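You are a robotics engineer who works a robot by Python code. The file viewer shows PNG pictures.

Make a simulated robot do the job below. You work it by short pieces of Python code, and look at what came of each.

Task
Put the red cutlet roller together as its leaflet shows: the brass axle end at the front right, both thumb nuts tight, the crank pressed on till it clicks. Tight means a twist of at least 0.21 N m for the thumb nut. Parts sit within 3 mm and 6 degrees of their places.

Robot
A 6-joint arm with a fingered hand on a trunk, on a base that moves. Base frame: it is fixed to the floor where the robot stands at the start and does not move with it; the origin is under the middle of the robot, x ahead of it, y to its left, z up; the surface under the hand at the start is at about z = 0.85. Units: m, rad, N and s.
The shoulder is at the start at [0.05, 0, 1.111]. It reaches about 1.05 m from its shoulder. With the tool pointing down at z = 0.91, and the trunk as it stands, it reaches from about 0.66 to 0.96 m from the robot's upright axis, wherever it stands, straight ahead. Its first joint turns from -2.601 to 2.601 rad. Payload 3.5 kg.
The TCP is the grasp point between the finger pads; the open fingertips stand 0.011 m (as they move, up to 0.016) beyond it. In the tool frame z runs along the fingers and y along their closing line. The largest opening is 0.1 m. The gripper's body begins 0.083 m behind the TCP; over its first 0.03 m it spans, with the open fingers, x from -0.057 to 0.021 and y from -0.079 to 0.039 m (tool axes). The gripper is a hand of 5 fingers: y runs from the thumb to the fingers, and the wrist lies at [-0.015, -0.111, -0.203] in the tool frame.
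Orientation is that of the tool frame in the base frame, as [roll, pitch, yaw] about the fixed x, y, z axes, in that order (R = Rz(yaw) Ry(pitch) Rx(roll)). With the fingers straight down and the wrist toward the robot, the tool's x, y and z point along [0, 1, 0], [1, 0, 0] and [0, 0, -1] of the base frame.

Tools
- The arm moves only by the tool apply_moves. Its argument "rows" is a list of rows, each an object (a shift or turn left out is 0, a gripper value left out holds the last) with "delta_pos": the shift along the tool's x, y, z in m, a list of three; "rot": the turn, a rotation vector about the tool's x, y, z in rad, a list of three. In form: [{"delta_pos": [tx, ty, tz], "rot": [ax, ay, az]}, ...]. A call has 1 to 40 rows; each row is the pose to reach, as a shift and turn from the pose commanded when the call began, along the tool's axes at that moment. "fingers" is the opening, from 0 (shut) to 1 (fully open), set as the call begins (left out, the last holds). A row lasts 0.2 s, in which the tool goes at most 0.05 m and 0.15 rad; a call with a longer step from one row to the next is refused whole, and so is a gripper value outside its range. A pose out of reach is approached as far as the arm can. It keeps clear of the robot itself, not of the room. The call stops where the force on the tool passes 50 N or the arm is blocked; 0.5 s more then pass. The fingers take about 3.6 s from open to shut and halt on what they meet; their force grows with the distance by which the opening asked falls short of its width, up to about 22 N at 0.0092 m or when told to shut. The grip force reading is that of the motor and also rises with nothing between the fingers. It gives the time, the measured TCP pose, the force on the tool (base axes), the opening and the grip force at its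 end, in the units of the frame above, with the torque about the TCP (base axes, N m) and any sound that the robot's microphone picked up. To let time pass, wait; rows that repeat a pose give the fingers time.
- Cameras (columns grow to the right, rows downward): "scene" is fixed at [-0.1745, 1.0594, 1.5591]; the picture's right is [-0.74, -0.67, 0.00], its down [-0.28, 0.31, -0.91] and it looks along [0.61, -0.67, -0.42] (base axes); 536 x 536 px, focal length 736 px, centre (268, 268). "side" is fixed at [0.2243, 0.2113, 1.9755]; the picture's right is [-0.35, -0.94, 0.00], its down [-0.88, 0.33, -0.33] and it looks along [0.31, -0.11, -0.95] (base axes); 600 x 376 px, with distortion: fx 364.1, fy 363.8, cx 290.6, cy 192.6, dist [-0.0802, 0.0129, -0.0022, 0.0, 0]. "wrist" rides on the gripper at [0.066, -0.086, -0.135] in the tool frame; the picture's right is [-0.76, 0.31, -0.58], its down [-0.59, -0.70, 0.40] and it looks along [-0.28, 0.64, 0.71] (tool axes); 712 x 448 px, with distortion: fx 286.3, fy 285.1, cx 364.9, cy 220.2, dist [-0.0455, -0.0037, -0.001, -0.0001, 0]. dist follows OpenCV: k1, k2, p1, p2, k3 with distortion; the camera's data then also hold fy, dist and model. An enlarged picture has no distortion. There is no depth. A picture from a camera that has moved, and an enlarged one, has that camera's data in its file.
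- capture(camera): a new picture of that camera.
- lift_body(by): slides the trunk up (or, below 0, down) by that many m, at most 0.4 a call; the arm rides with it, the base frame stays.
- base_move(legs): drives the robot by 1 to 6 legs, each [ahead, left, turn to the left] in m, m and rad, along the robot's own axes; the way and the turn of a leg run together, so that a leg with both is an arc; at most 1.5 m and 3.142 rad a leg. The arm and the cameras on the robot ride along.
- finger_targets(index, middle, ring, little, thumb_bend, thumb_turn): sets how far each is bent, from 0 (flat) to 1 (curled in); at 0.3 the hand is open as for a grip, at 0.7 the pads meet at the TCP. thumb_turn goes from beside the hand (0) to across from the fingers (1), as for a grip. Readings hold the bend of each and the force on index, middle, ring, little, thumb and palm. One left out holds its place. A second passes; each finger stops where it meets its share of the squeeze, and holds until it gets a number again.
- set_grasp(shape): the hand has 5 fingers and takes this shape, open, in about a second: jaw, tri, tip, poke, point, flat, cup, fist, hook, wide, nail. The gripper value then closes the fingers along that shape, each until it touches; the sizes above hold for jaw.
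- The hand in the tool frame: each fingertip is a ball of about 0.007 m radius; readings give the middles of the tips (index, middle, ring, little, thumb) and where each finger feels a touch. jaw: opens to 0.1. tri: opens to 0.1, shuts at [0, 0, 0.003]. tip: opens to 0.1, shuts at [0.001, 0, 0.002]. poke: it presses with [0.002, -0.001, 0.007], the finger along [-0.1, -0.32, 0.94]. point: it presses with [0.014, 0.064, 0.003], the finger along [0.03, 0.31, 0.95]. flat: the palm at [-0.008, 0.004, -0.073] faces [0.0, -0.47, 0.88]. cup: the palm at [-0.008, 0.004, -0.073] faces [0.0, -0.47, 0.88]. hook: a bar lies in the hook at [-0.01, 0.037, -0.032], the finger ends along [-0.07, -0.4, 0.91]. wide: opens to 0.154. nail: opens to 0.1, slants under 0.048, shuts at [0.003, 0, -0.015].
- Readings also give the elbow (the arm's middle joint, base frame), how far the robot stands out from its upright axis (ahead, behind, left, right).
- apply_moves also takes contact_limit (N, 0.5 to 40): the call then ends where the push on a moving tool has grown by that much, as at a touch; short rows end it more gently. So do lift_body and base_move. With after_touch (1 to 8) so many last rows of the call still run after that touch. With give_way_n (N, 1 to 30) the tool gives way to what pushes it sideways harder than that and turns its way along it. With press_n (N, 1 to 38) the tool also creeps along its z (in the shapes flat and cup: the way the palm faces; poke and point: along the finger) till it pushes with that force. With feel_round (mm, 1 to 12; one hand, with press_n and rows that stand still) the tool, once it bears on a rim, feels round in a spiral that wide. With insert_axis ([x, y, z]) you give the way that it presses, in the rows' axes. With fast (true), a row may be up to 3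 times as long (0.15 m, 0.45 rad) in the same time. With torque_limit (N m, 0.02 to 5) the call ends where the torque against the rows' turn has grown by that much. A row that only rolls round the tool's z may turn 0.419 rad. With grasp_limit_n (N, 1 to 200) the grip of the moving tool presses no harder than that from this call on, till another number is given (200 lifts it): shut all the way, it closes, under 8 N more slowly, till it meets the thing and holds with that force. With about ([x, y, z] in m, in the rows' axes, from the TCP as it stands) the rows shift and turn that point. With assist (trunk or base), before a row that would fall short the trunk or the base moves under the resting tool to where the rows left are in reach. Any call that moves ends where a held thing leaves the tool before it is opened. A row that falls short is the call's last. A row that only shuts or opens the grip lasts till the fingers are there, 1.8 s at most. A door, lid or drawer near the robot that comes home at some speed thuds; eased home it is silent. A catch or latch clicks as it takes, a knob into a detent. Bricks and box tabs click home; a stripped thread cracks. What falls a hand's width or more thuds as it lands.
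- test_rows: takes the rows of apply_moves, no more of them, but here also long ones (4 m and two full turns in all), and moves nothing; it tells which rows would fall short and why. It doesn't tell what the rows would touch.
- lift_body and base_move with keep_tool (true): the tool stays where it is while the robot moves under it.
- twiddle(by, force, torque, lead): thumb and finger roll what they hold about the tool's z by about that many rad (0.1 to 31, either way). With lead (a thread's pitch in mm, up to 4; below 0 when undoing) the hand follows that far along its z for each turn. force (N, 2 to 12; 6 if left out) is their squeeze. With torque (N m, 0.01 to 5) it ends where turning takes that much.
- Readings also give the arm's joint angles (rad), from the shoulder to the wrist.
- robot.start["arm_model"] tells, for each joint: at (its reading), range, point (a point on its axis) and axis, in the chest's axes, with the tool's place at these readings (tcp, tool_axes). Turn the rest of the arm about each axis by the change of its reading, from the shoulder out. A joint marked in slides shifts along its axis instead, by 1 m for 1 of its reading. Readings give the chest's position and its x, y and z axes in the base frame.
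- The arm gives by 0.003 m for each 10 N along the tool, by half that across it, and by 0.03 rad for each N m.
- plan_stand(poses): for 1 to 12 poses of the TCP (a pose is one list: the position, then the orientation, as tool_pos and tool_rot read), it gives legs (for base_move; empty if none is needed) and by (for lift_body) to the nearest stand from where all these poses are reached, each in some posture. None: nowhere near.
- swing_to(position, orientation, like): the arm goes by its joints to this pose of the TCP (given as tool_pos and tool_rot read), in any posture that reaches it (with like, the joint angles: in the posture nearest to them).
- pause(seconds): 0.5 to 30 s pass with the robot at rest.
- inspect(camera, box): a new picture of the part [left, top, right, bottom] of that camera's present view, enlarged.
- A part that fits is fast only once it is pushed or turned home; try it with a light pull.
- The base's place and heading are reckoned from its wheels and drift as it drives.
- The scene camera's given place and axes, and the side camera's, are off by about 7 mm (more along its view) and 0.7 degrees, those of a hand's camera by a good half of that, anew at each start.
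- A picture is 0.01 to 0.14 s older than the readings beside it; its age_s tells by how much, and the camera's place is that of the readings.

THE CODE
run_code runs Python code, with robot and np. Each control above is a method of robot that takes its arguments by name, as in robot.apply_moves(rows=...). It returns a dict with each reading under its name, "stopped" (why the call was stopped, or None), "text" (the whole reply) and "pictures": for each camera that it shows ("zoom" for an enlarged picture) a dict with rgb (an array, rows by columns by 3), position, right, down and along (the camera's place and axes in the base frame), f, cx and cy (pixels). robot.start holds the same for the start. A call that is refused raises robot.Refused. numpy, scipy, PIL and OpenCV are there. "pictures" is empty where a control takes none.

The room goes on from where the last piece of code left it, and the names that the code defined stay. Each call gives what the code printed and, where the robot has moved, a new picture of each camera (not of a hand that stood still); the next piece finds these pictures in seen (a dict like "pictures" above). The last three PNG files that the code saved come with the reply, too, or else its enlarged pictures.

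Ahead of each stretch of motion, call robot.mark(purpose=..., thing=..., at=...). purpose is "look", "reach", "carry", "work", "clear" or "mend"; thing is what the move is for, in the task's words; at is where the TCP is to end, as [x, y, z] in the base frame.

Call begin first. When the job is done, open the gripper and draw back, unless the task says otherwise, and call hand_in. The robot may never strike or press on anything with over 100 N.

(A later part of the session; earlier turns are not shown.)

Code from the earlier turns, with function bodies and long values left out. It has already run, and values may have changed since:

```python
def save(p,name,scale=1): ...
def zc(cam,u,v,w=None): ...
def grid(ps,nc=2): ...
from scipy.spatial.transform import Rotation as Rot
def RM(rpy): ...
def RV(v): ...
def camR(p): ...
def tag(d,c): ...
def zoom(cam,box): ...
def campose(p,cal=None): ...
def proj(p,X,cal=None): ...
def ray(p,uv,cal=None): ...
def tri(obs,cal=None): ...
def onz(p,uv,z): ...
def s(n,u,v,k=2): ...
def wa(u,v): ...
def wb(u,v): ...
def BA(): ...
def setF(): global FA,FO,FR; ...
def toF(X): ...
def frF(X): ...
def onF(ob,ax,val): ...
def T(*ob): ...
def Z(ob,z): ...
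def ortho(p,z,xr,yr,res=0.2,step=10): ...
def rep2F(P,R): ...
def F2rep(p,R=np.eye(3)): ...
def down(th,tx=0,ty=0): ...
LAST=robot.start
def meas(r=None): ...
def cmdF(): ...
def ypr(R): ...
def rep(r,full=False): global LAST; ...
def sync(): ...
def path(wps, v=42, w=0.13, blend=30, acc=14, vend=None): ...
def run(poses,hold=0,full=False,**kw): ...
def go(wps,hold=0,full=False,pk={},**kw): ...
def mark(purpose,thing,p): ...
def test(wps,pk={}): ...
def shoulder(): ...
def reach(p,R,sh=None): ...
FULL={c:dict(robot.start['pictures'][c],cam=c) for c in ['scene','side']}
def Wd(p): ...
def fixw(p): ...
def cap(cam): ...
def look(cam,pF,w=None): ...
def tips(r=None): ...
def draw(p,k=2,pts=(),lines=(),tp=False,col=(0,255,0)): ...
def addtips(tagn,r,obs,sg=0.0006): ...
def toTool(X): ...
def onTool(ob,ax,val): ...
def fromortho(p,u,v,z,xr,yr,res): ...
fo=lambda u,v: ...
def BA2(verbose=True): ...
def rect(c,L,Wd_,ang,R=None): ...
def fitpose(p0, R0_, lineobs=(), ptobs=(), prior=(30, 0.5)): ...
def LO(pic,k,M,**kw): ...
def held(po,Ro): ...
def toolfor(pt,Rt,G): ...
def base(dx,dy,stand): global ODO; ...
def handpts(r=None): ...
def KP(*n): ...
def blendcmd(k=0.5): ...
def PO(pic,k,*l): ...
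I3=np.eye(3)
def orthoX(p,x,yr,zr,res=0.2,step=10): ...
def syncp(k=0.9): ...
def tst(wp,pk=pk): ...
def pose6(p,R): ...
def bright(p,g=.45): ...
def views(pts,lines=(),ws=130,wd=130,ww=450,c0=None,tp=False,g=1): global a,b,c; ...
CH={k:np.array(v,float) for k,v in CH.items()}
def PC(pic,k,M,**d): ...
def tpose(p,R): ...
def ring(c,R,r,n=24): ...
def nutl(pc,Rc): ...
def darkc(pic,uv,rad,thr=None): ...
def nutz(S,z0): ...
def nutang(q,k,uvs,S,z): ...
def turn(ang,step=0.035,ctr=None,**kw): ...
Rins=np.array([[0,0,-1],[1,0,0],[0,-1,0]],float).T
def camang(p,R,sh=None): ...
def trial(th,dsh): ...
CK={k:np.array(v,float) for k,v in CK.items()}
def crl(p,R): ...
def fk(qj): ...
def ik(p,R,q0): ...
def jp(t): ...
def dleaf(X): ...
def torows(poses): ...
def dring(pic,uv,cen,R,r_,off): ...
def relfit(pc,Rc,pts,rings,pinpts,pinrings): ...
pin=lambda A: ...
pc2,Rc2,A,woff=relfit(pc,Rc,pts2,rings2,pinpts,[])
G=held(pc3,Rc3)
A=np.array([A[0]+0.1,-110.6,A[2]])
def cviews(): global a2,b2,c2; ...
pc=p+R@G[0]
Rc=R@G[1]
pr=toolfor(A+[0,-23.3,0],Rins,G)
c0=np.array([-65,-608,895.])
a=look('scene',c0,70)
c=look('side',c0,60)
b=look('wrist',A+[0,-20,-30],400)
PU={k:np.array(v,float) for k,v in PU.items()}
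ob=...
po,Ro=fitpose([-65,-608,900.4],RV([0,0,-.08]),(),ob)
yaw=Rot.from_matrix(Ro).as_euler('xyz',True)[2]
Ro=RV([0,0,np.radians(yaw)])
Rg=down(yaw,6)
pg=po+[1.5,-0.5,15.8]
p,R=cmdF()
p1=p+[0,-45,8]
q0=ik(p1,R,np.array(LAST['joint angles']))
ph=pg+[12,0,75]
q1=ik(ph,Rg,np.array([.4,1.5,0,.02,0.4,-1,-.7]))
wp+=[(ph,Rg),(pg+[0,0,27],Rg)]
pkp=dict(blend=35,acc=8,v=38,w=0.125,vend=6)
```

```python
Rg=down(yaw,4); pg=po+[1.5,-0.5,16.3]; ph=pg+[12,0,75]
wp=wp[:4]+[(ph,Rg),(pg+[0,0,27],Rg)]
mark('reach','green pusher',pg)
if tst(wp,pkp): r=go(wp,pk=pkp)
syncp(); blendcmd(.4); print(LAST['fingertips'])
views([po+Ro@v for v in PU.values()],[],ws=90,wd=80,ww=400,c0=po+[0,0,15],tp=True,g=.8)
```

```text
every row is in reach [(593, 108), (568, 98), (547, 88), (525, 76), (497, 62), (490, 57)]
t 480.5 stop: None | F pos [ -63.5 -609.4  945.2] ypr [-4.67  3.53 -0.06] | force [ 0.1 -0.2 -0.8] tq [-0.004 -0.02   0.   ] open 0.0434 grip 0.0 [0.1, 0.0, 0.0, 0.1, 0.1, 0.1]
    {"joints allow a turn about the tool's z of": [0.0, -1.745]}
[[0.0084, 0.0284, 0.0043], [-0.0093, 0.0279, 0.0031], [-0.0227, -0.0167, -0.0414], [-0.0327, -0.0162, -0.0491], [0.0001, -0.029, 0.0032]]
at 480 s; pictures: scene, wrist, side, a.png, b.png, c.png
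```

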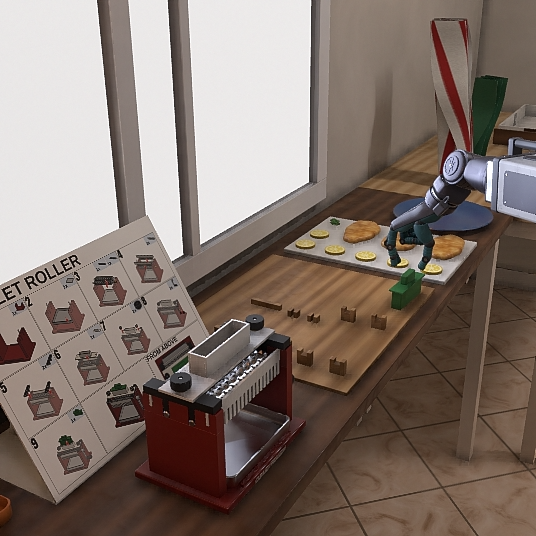

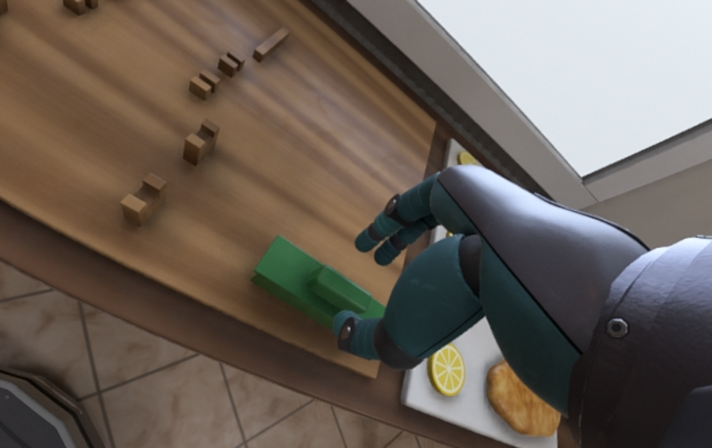

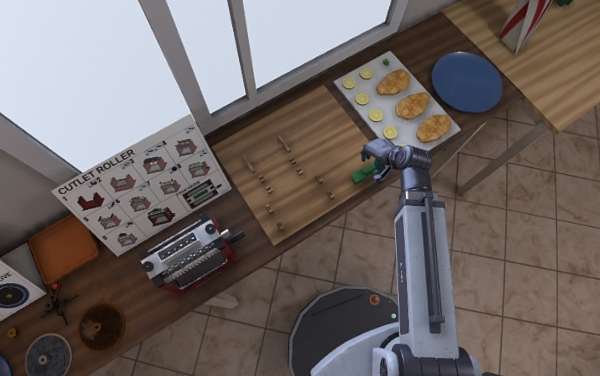

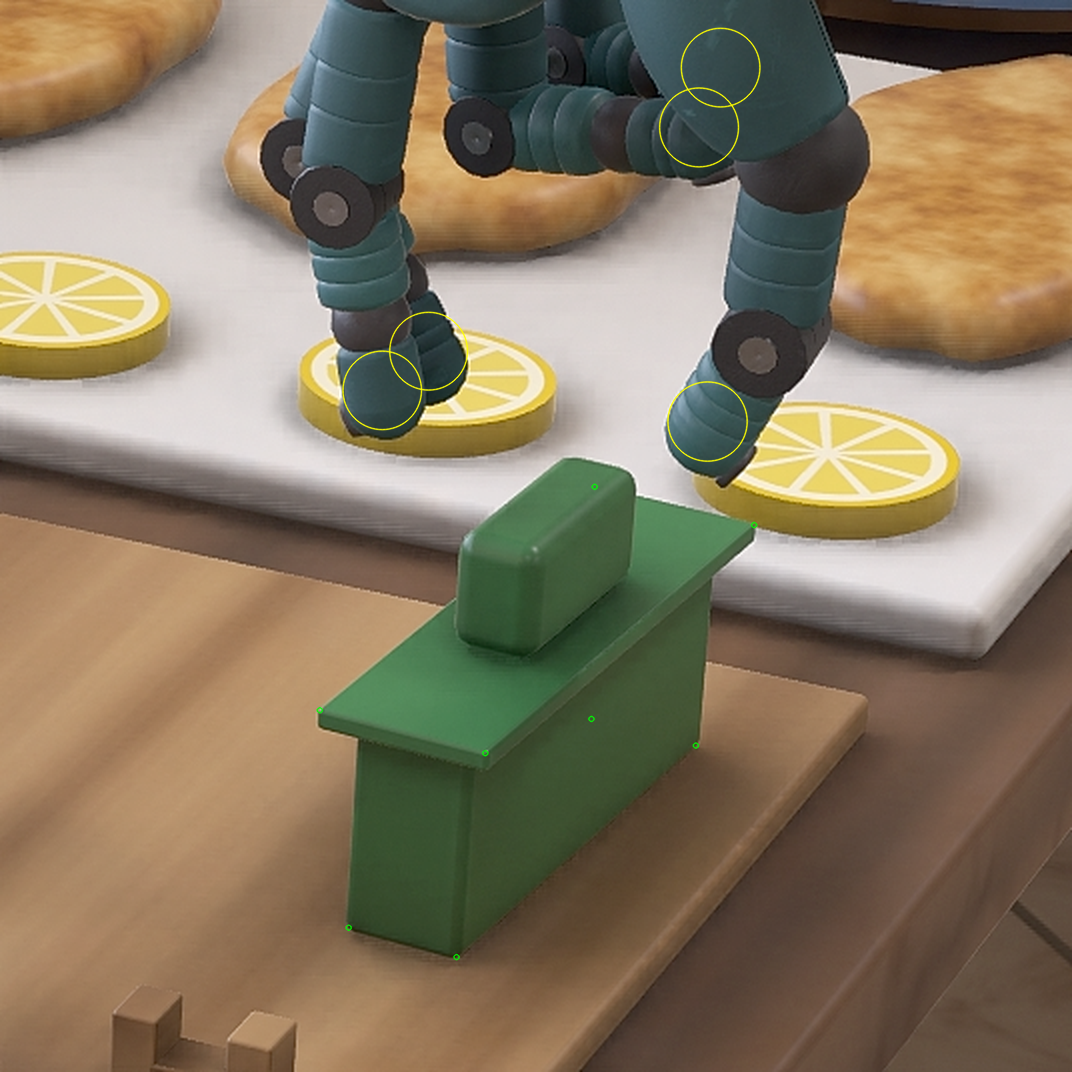

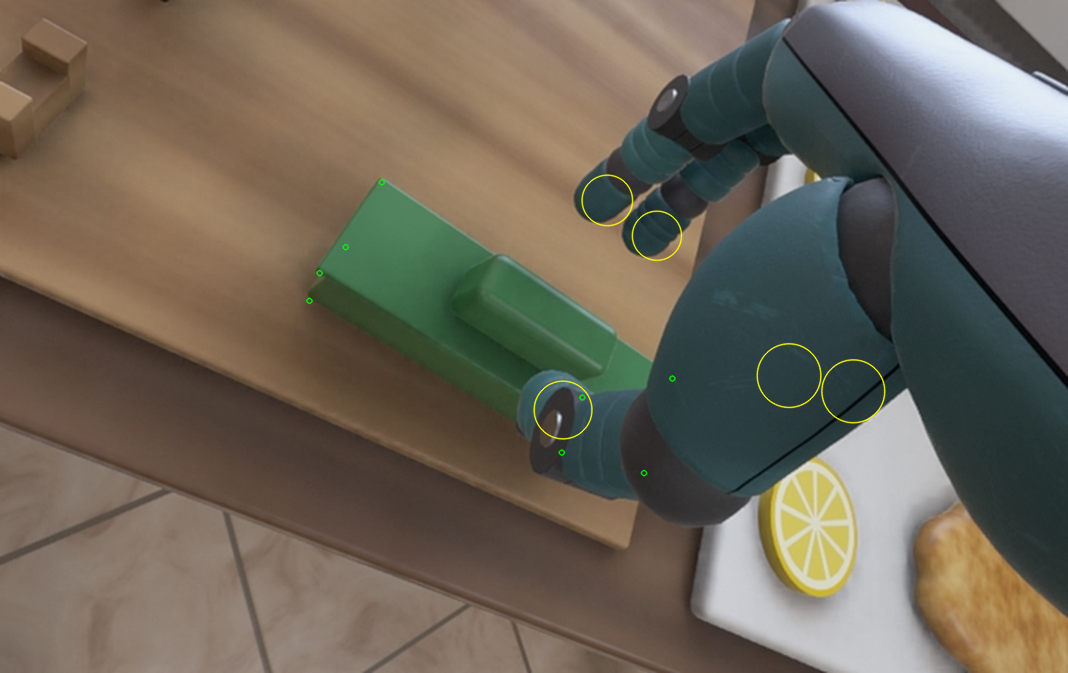

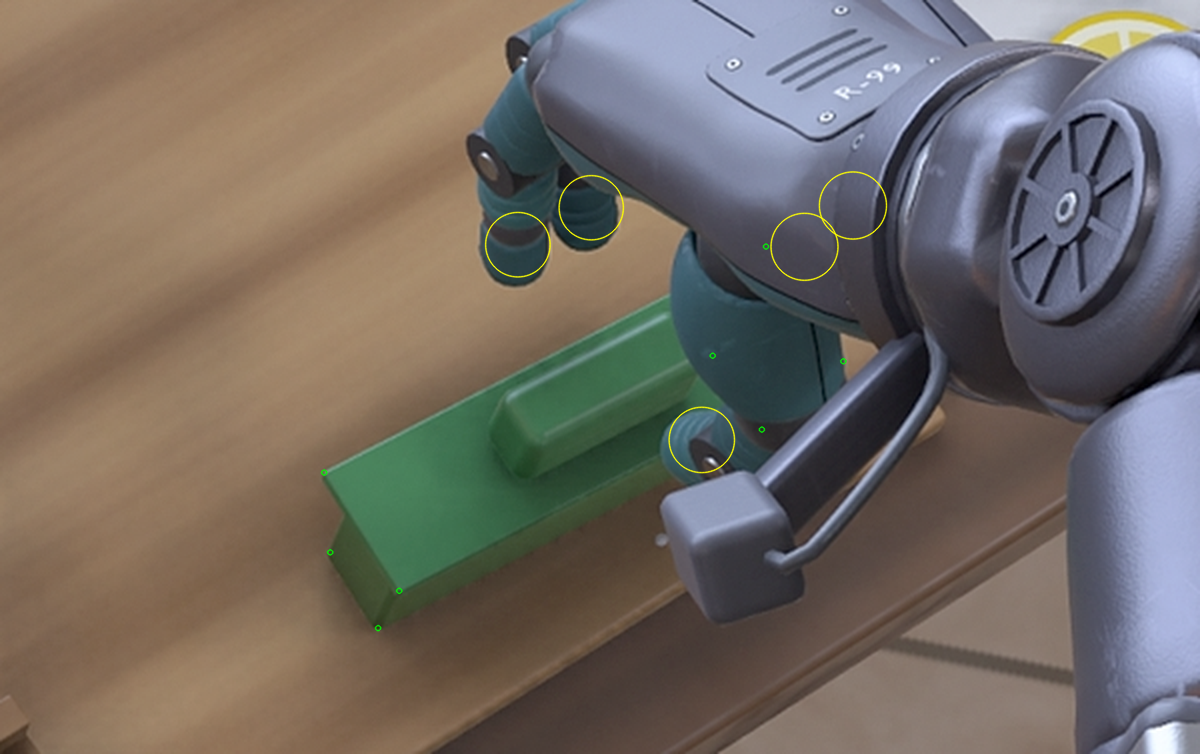

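```python
r=run([(pg+[0,0,z],Rg) for z in (24,19.5,14.5,9.5,5,1.8,0)],fingers=0.28,contact_limit=4); print(LAST['fingertips'])
if not r['stopped']:
    r=run([(pg,Rg)],hold=1,fingers=0,grasp_limit_n=10); print(LAST['fingertips'])
views([po+Ro@v for v in PU.values()],[],ws=90,wd=80,ww=400,c0=po+[0,0,5],tp=False,g=.8)
```

```text
t 482.4 stop: None | F pos [ -63.6 -608.3  916.8] ypr [-4.79  3.99 -0.17] | force [-0.2  0.2  0.2] tq [ 0.025 -0.026  0.03 ] open 0.0248 grip 0.0 [0.1, 0.1, 0.0, 0.0, 0.1, 0.0]
    {"joints allow a turn about the tool's z of": [0.175, -1.92]}
[[0.0083, 0.0212, 0.0035], [-0.0095, 0.0213, 0.004], [-0.0231, -0.0173, -0.0401], [-0.0327, -0.0162, -0.0491], [0.0004, -0.0214, 0.0028]]
t 484.5 stop: None | F pos [ -63.8 -608.8  917. ] ypr [-4.72  3.93  0.06] | force [ 0.2 -0.7 -0.1] tq [ 0.012  0.008 -0.01 ] open 0.01 grip 10.0 [5.8, 3.7, 0.1, 0.0, 9.5, 0.1]
    {'mean force': [0.11, 0.06, 0.15], 'touch': [[0.009, 0.0052, 0.0031], [-0.009, 0.0061, 0.0047], None, None, [0.0004, -0.01, 0.0024]], "joints allow a turn about the tool's z of": [0.175, -1.92]}
[[0.0085, 0.0104, 0.0033], [-0.0086, 0.0126, 0.0039], [-0.0235, -0.0199, -0.0522], [-0.0311, -0.0178, -0.0608], [-0.0003, -0.0144, 0.0031]]
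at 485 s; pictures: scene, wrist, side, a.png, b.png, c.png
```

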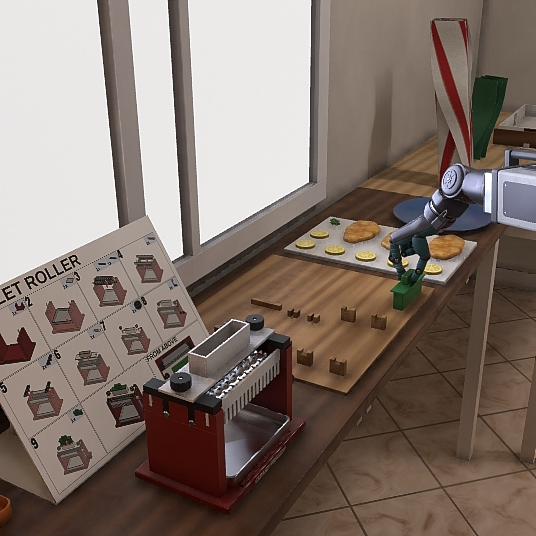

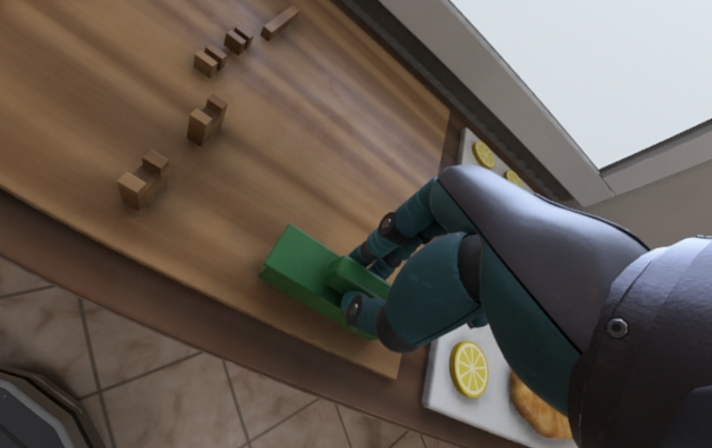

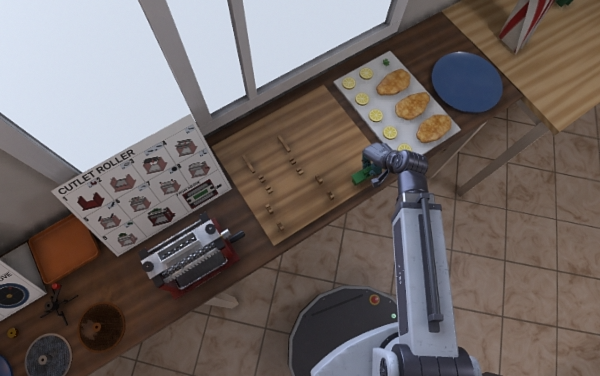

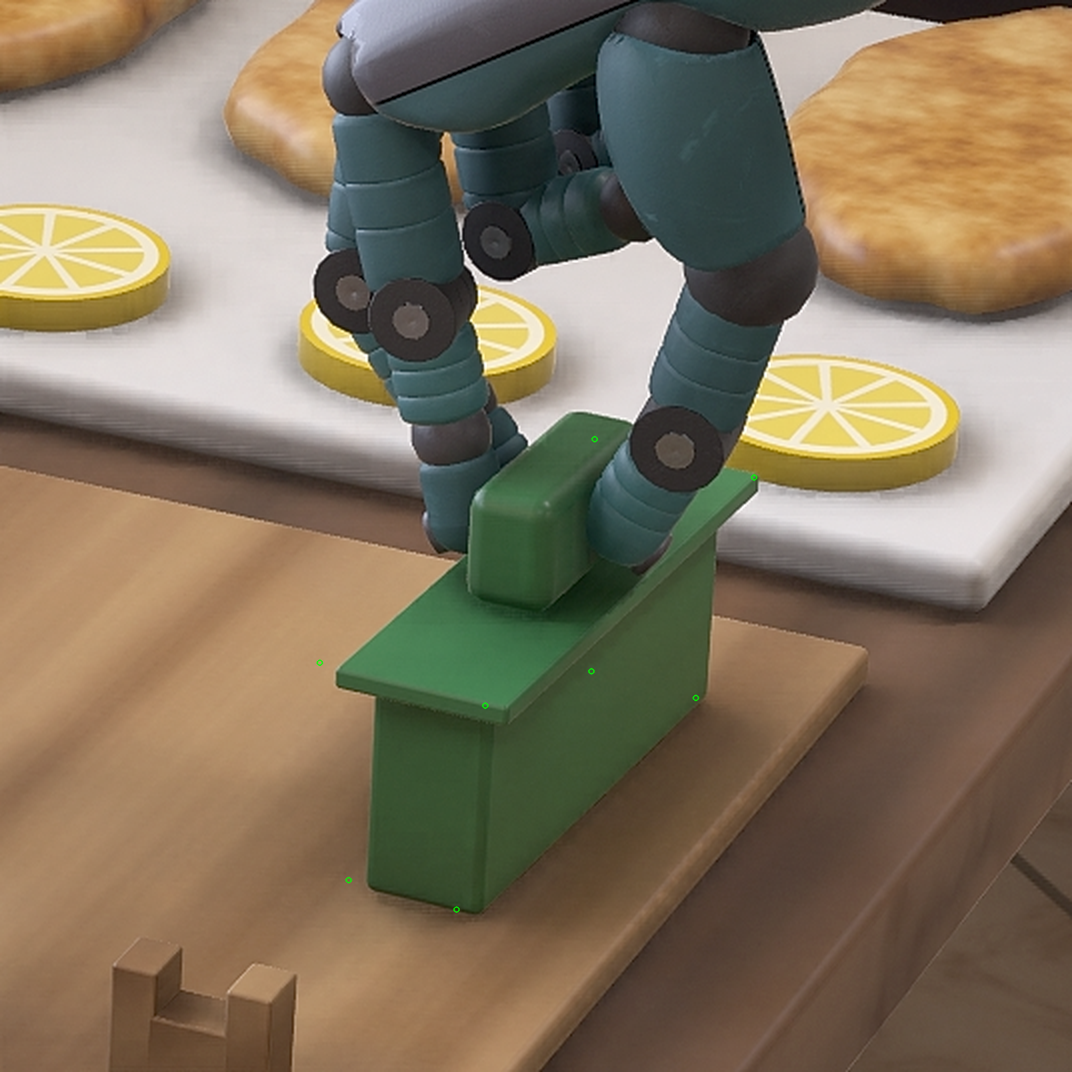

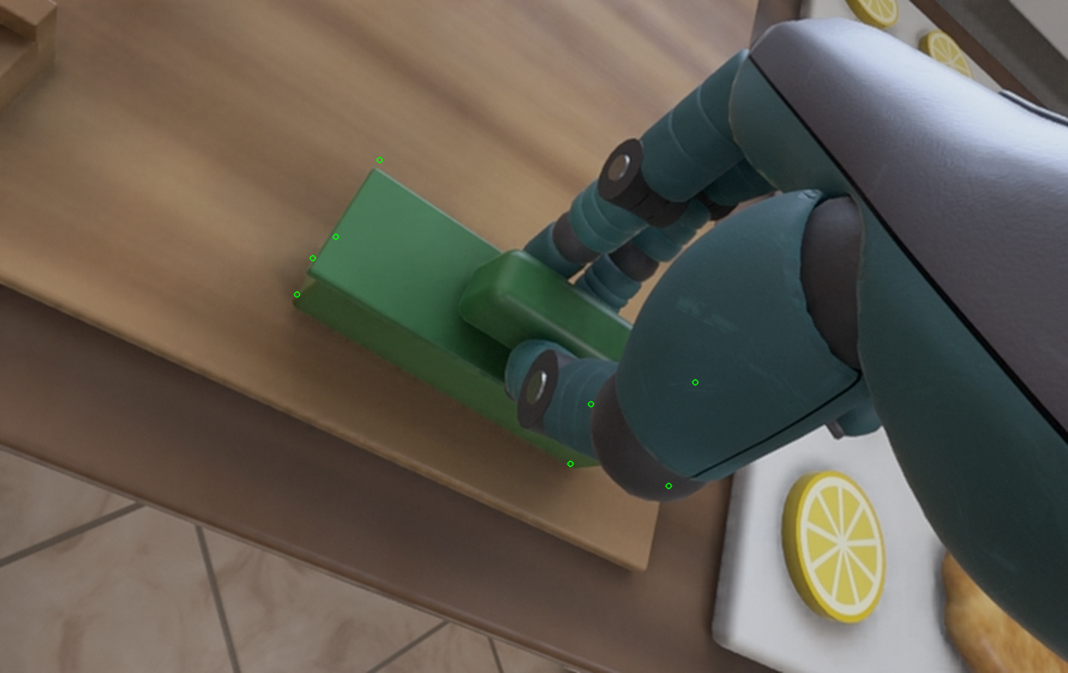

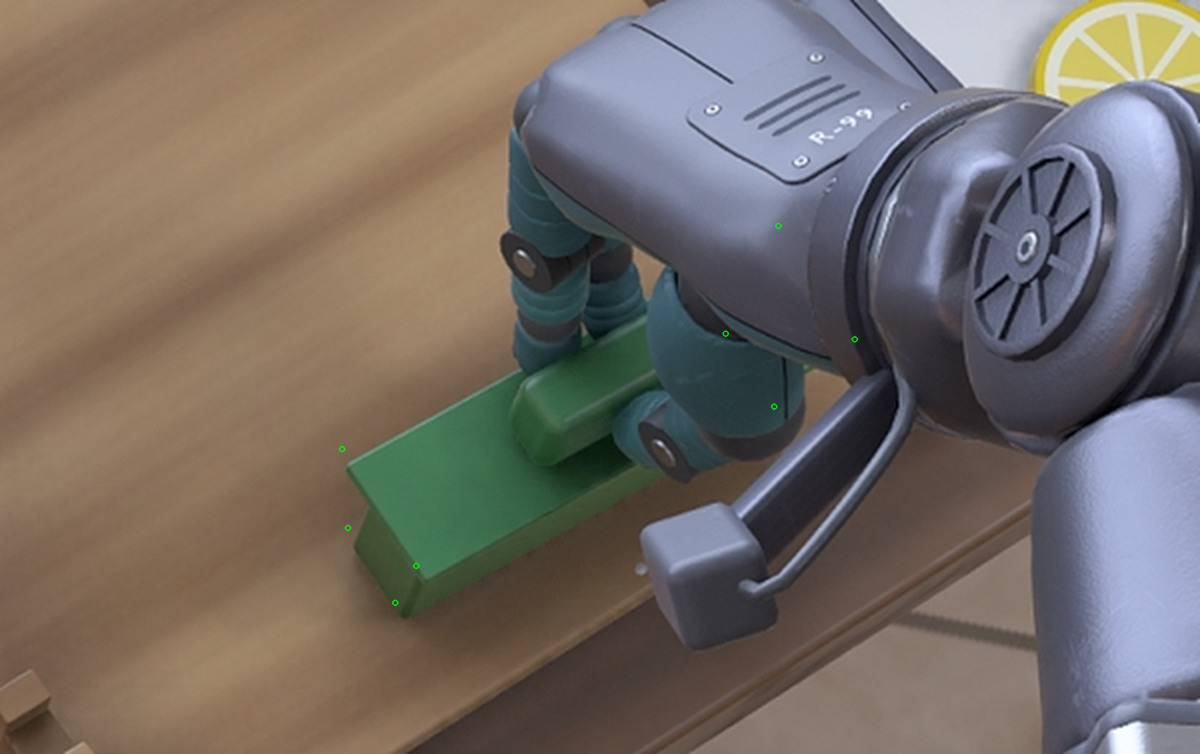

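```python
ob=PC(a,2,PU,bl=(335,670),fl=(506,708),fr=(759,474),dbl=(366,888),dfl=(481,915),dfr=(706,697))+PC(c,2,PU,bl=(345,466),fl=(426,581))
pc,Rc=fitpose(po,Ro,(),ob); sync(); G=held(pc,Rc)
o=np.array([-0.3,0.3,1050.3])
mark('carry','green pusher',toolfor(o,I3,G)[0])
p,R=cmdF()
wp=[(p+[10,0,60],R),toolfor([45,-440,1060],I3,G),toolfor([40,-210,1125],I3,G),toolfor(o+[0,-5,76],I3,G),toolfor(o+[0,0,50],I3,G)]
if tst(wp): r=go(wp,pk=dict(blend=40,acc=7,v=38,vend=5))
syncp(); blendcmd(.4)
p,R=cmdF(); pc=p+R@G[0]; Rc=R@G[1]; print(pc)
views([pc+Rc@v for v in PU.values()]+[np.array([0,0,1015.2])+v for v in CH.values()],[],ws=120,wd=100,ww=450,c0=pc-[0,0,30],tp=False,g=.8)
```

```text
pose [ -67.6 -606.4  901.1] rpy [-0.21  1.03 -3.25] sd [0.2 0.3 0.2] [0.14 0.24 0.12] res [ 0.9  0.1 -0.6  0.4 -0.1  0.3  1.8 -0.2 -1.  -0.5 -0.4 -0.1  0.6 -0.1 -1.1 -0.3]
every row is in reach [(495, 61), (521, 66), (522, 73), (562, 77), (559, 74)]
t 490.6 stop: None | F pos [   3.5   -0.8 1113.9] ypr [-1.34  3.19  0.06] | force [-0.5  0.8 -0.5] tq [0.002 0.01  0.   ] open 0.0106 grip 10.3 [6.1, 4.0, 0.0, 0.0, 9.8, 0.0]
    {'touch': [[0.0076, 0.0066, 0.0028], [-0.009, 0.006, 0.0036], None, None, [0.0001, -0.0105, 0.0041]], "joints allow a turn about the tool's z of": [1.222, -1.571]}
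[  -0.1966    1.3051 1098.1159]
at 491 s; pictures: scene, wrist, side, a.png, b.png, c.png
```

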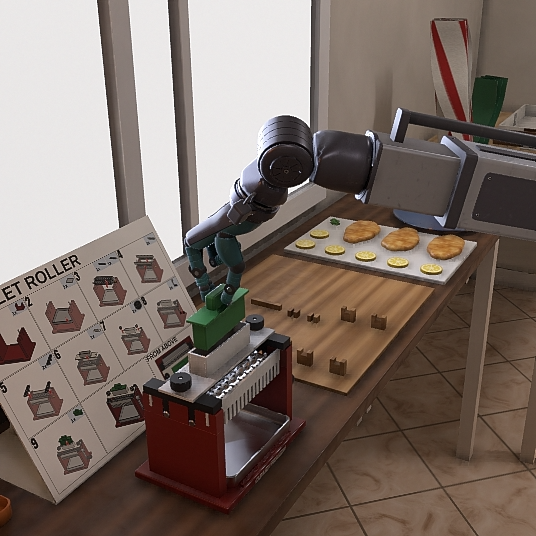

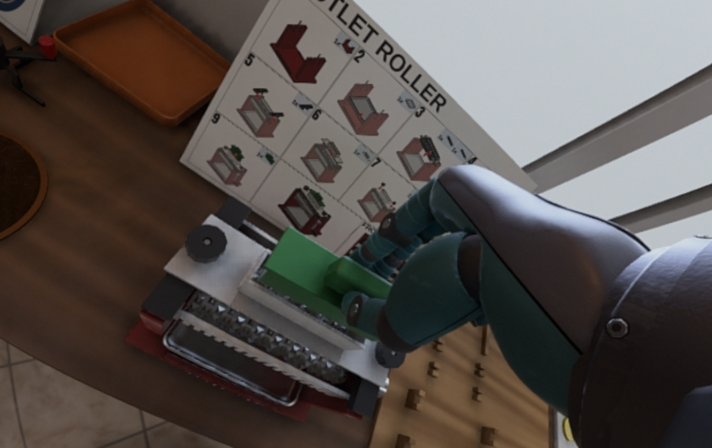

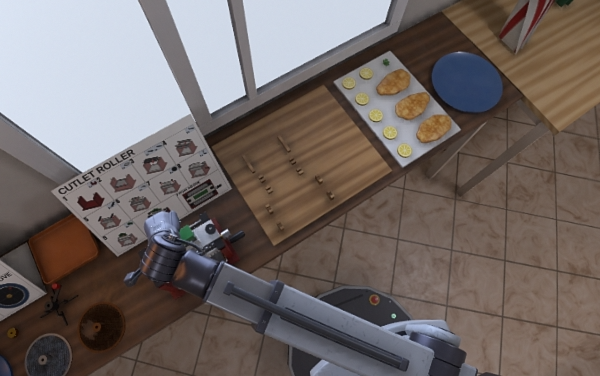

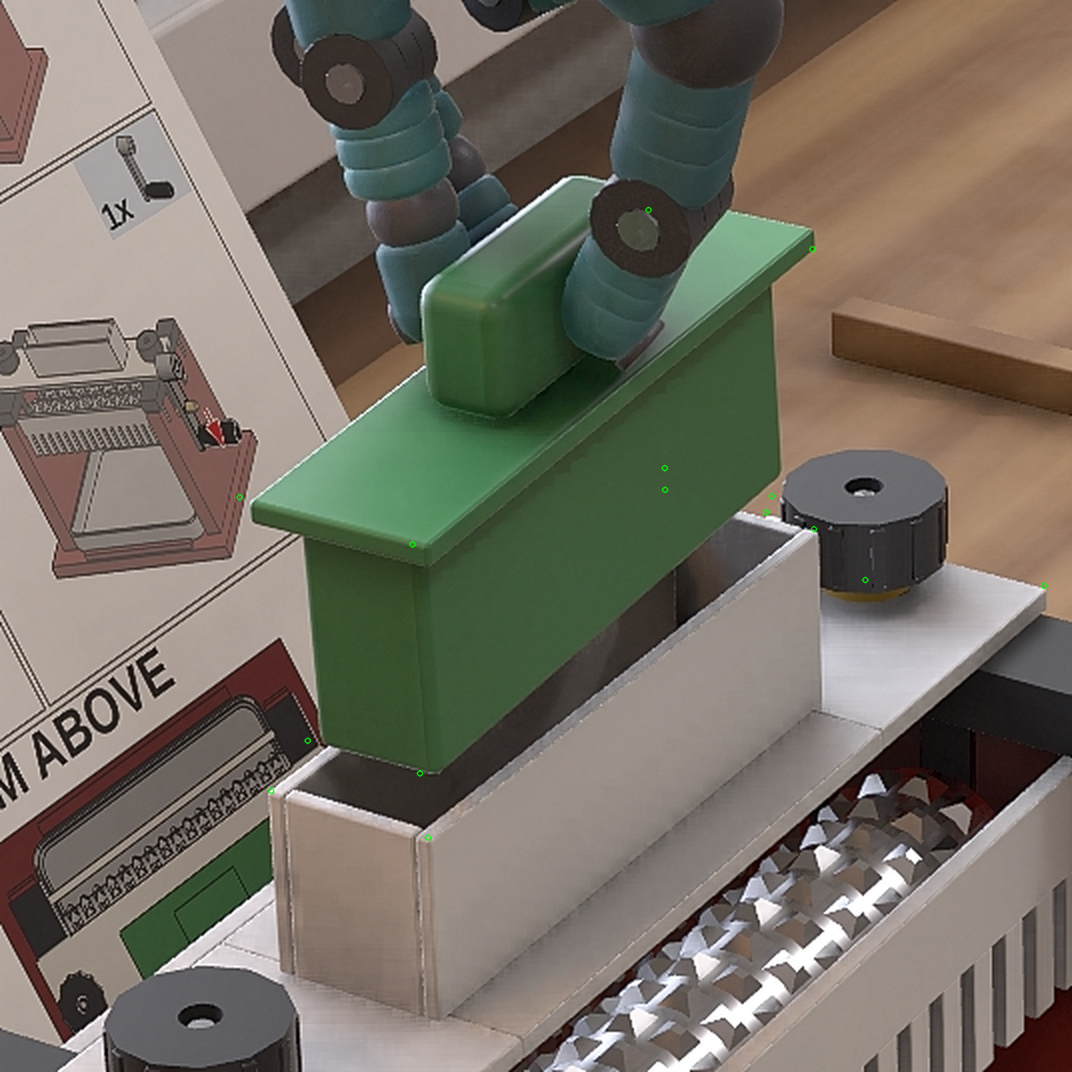

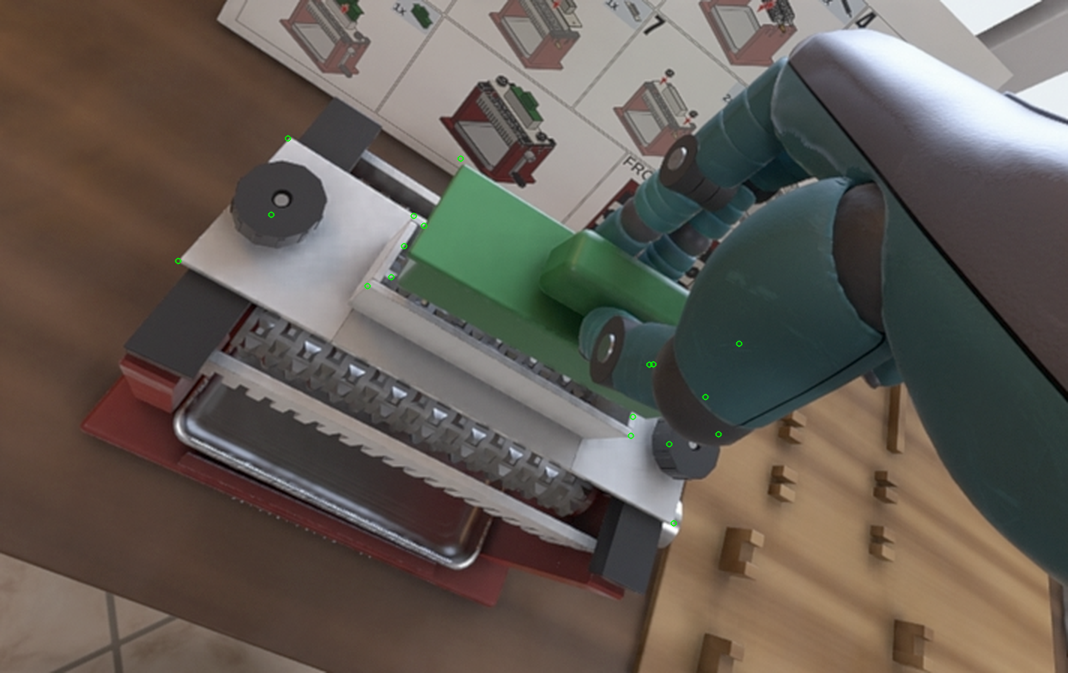

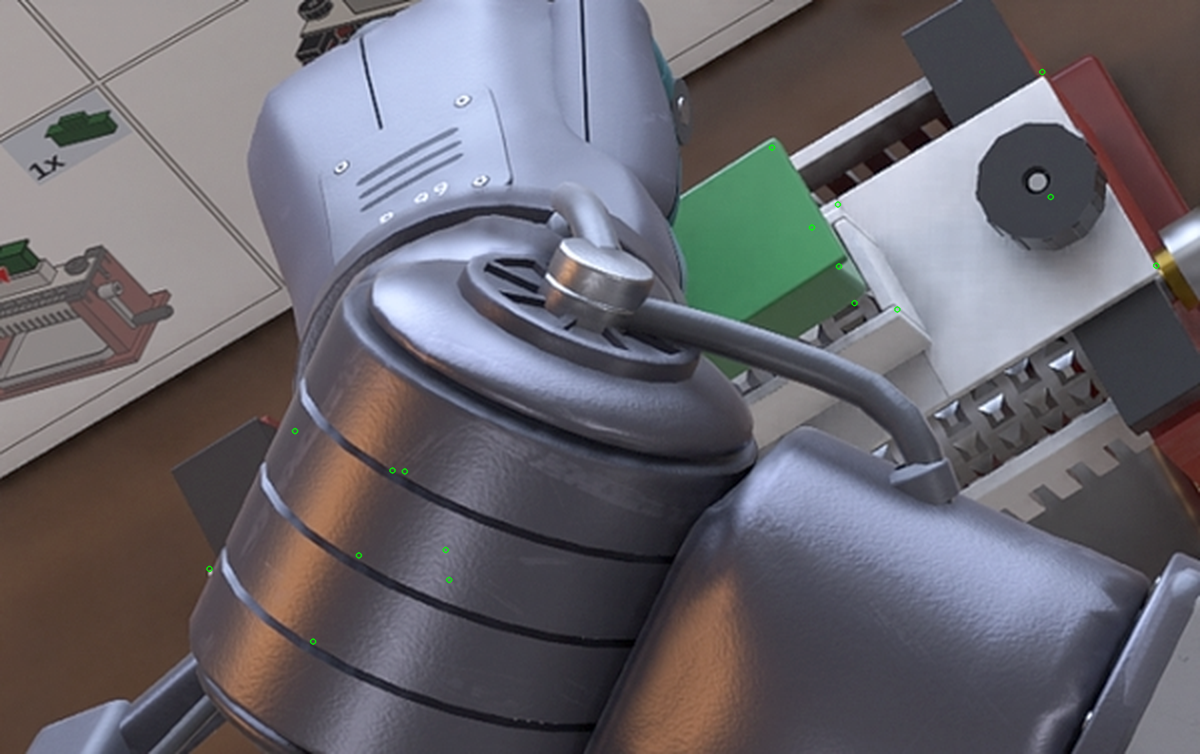

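```python
ob=PC(a,2,PU,bl=(249,502),fl=(427,548),fr=(816,230),dbl=(322,745),dfl=(436,777),dfr=(782,473))+PC(c,2,PU,br=(774,135),fr=(846,256),dfr=(869,287))
pc,Rc=fitpose(pc,Rc,(),ob)
ob=PC(a,2,CH,fr=(1048,588),Bfr=(820,530),Bfl=(429,836),Bbl=(269,791))+PC(c,2,CH,br=(1043,76),fr=(1160,267),Bbr=(837,206),Bfr=(899,311))
ph_,Rh=fitpose([0,0,1015.2],I3,(),ob,prior=(1,0.01))
o=np.array([ph_[0],ph_[1],1050.3]); Rz=RV([0,0,Rot.from_matrix(Rh).as_rotvec()[2]])
G=held(pc,Rc); print(toolfor(o,Rz,G)[0],ypr(toolfor(o,Rz,G)[1]))
```

```text
pose [   0.2   -1.1 1098. ] rpy [-2.3   0.15  0.59] sd [0.1 0.2 0.1] [0.12 0.23 0.11] res [ 0.7  1.5 -1.4  1.6 -0.3  0.2  1.2 -2.   0.5 -2.1 -0.8  0.7  1.3  0.7 -0.5 -0.8 -0.9  0.6]
pose [  -0.3   -0.  1015.2] rpy [ 0.07  0.08 -0.26] sd [0.2 0.1 0.2] [0.1  0.27 0.1 ] res [-0.1 -0.2 -1.6  0.  -0.4  0.5  1.4 -0.6  0.8 -0.7 -1.2  0.9  1.3  0.1 -0.3  0.2]
[   2.9704   -0.4409 1066.3605] [-2.1297  2.9456  2.5094]
at 491 s; pictures: none, as the robot has not moved
```

```python
r=run([toolfor(o+[0,0,z],Rz,G) for z in (46,43.5,41,38.5,35.5,31.5,27,22.5,18,13.5,9,5,2,0,-1)],contact_limit=4)
p,R=meas(); pc=p+R@G[0]; Rc=R@G[1]; print(pc)
views([o+Rz@PU[k] for k in ('bl','fl','br','fr')],[],ws=120,wd=100,ww=450,c0=o,tp=False,g=.8)
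```

```text
t 494.0 stop: None | F pos [   2.9    0.7 1065.7] ypr [-2.08  2.9   2.29] | force [-0.9 -1.1  1.1] tq [-0.022 -0.006  0.01 ] open 0.0098 grip 10.2 [6.3, 3.8, 0.1, 0.0, 9.5, 0.1]
    {'touch': [[0.0079, 0.006, 0.0027], [-0.0091, 0.0049, 0.0046], None, None, [-0.0002, -0.0101, 0.0027]], "joints allow a turn about the tool's z of": [1.396, -1.571]}
[  -0.3454    1.0358 1049.6356]
at 494 s; pictures: scene, wrist, side, a.png, b.png, c.png
```

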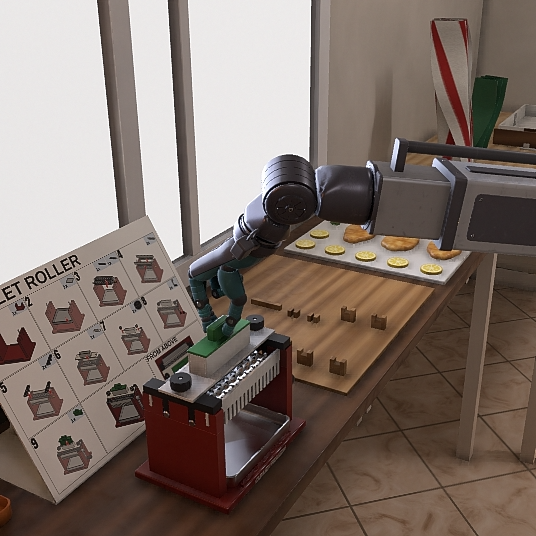

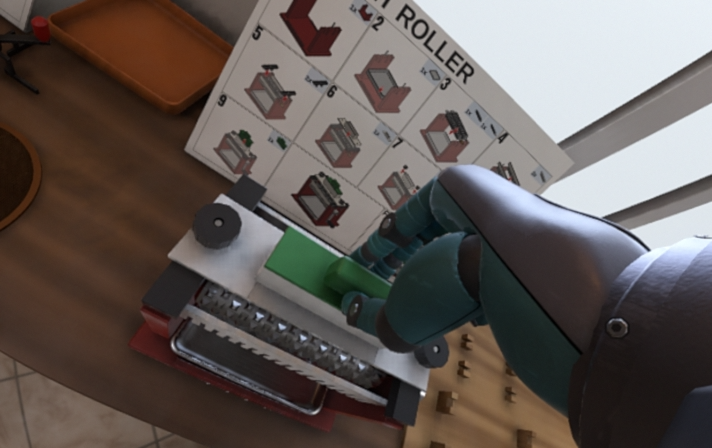

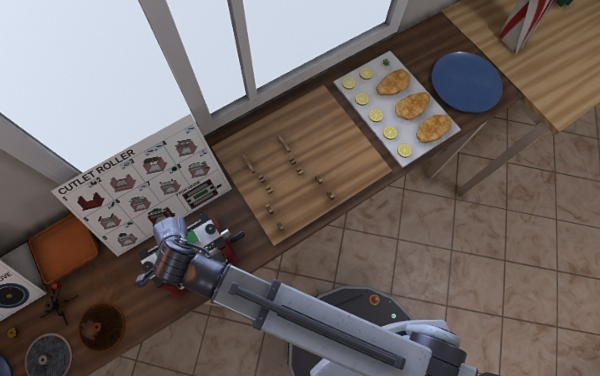

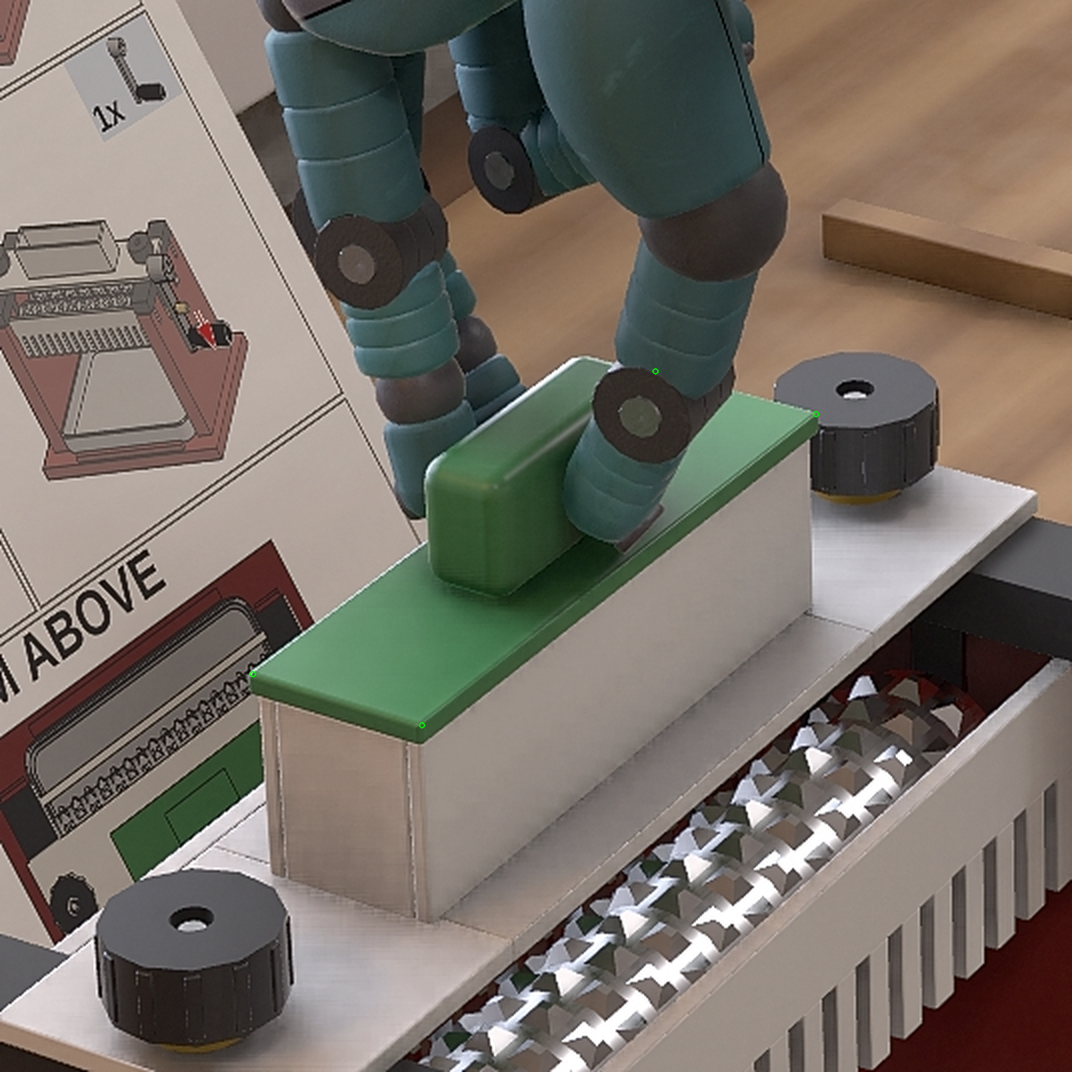

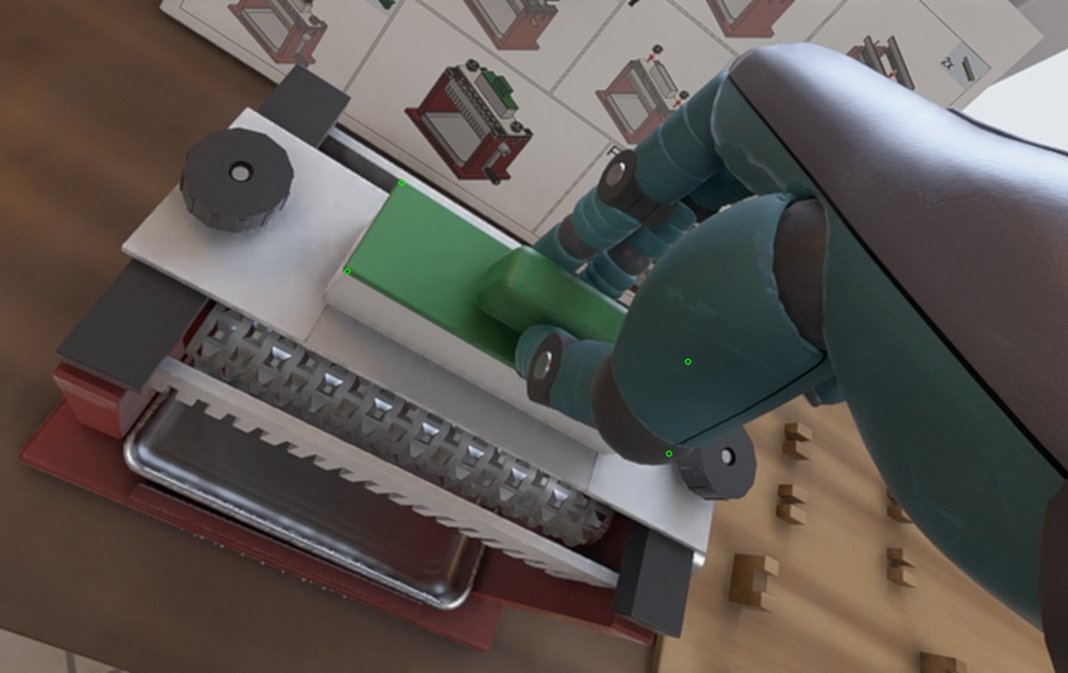

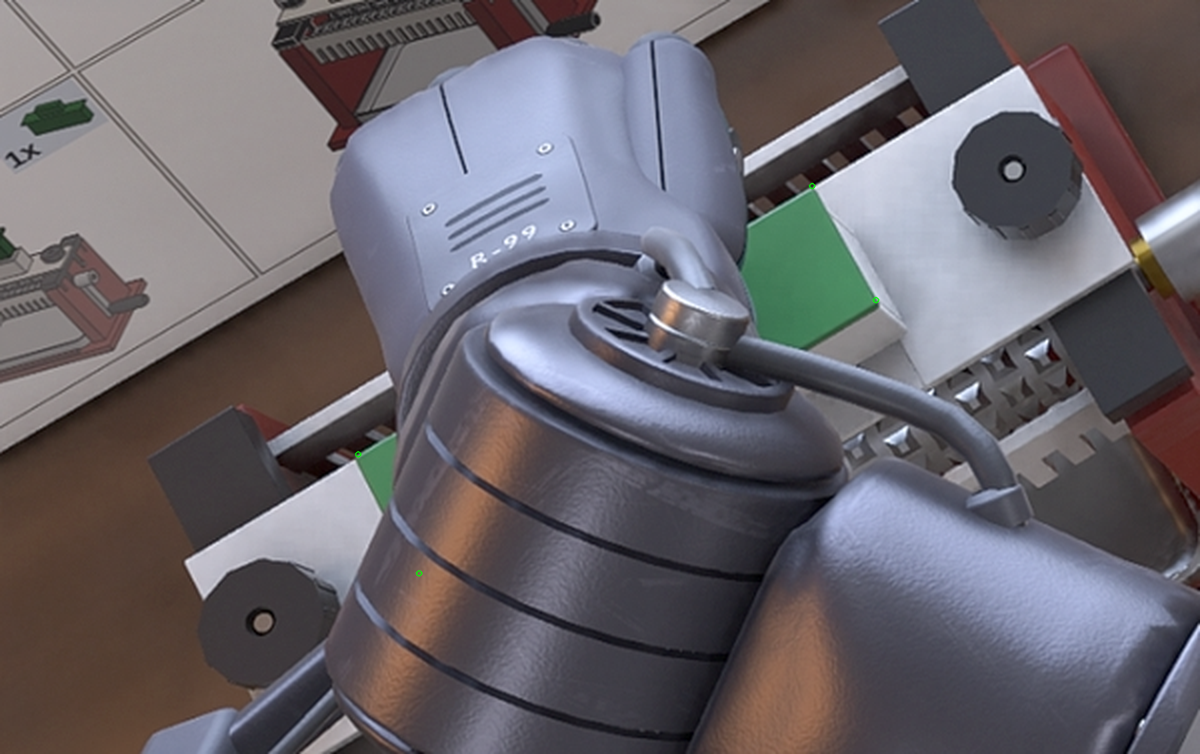

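```python
p,R=cmdF(); pe_=np.array([65,-260,1165.]); mark('clear','green pusher',pe_)
r=run([(p+[0,0,1],R)],hold=2,fingers=1.0); print(LAST['fingertips'])
wp=[(p+[0,0,85],R),(pe_,down(0))]
if max(r['finger forces'])<1 and tst(wp): r=go(wp,pk=dict(blend=40,acc=7,v=38,vend=8))
FULL['scene']=cap('scene'); FULL['side']=cap('side')
a=look('scene',[0,0,960],240); c=look('side',[0,-20,980],160); b=look('wrist',[0,-80,960],330)
save(draw(bright(a,.8),2),'a.png'); save(draw(bright(c,.8),2),'c.png'); save(draw(bright(b,.7),1.5),'b.png')
```

```text
t 495.0 stop: None | F pos [   3.     0.5 1066.2] ypr [-2.08  2.9   2.29] | force [ 0.2 -0.2 -0.3] tq [0.014 0.017 0.01 ] open 0.0195 grip 0.1 [0.0, 0.0, 0.0, 0.0, 0.1, 0.1]
    {'mean force': [0.22, 0.05, 0.17], "joints allow a turn about the tool's z of": [1.396, -1.571]}
[[0.0093, 0.0175, 0.0037], [-0.009, 0.0175, 0.0038], [-0.0236, -0.02, -0.054], [-0.0322, -0.0178, -0.0619], [-0.0008, -0.0215, 0.0029]]
every row is in reach [(563, 77), (531, 71)]
t 498.5 stop: None | F pos [  65.5 -261.  1165.2] ypr [-0.19  0.15 -0.06] | force [ 0.3 -0.4  0.2] tq [-0.01   0.002 -0.03 ] open 0.1001 grip 0.1 [0.0, 0.0, 0.0, 0.0, 0.0, 0.1]
    {"joints allow a turn about the tool's z of": [1.571, -1.047]}
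at 498 s; pictures: scene, wrist, side, a.png, c.png, b.png
```

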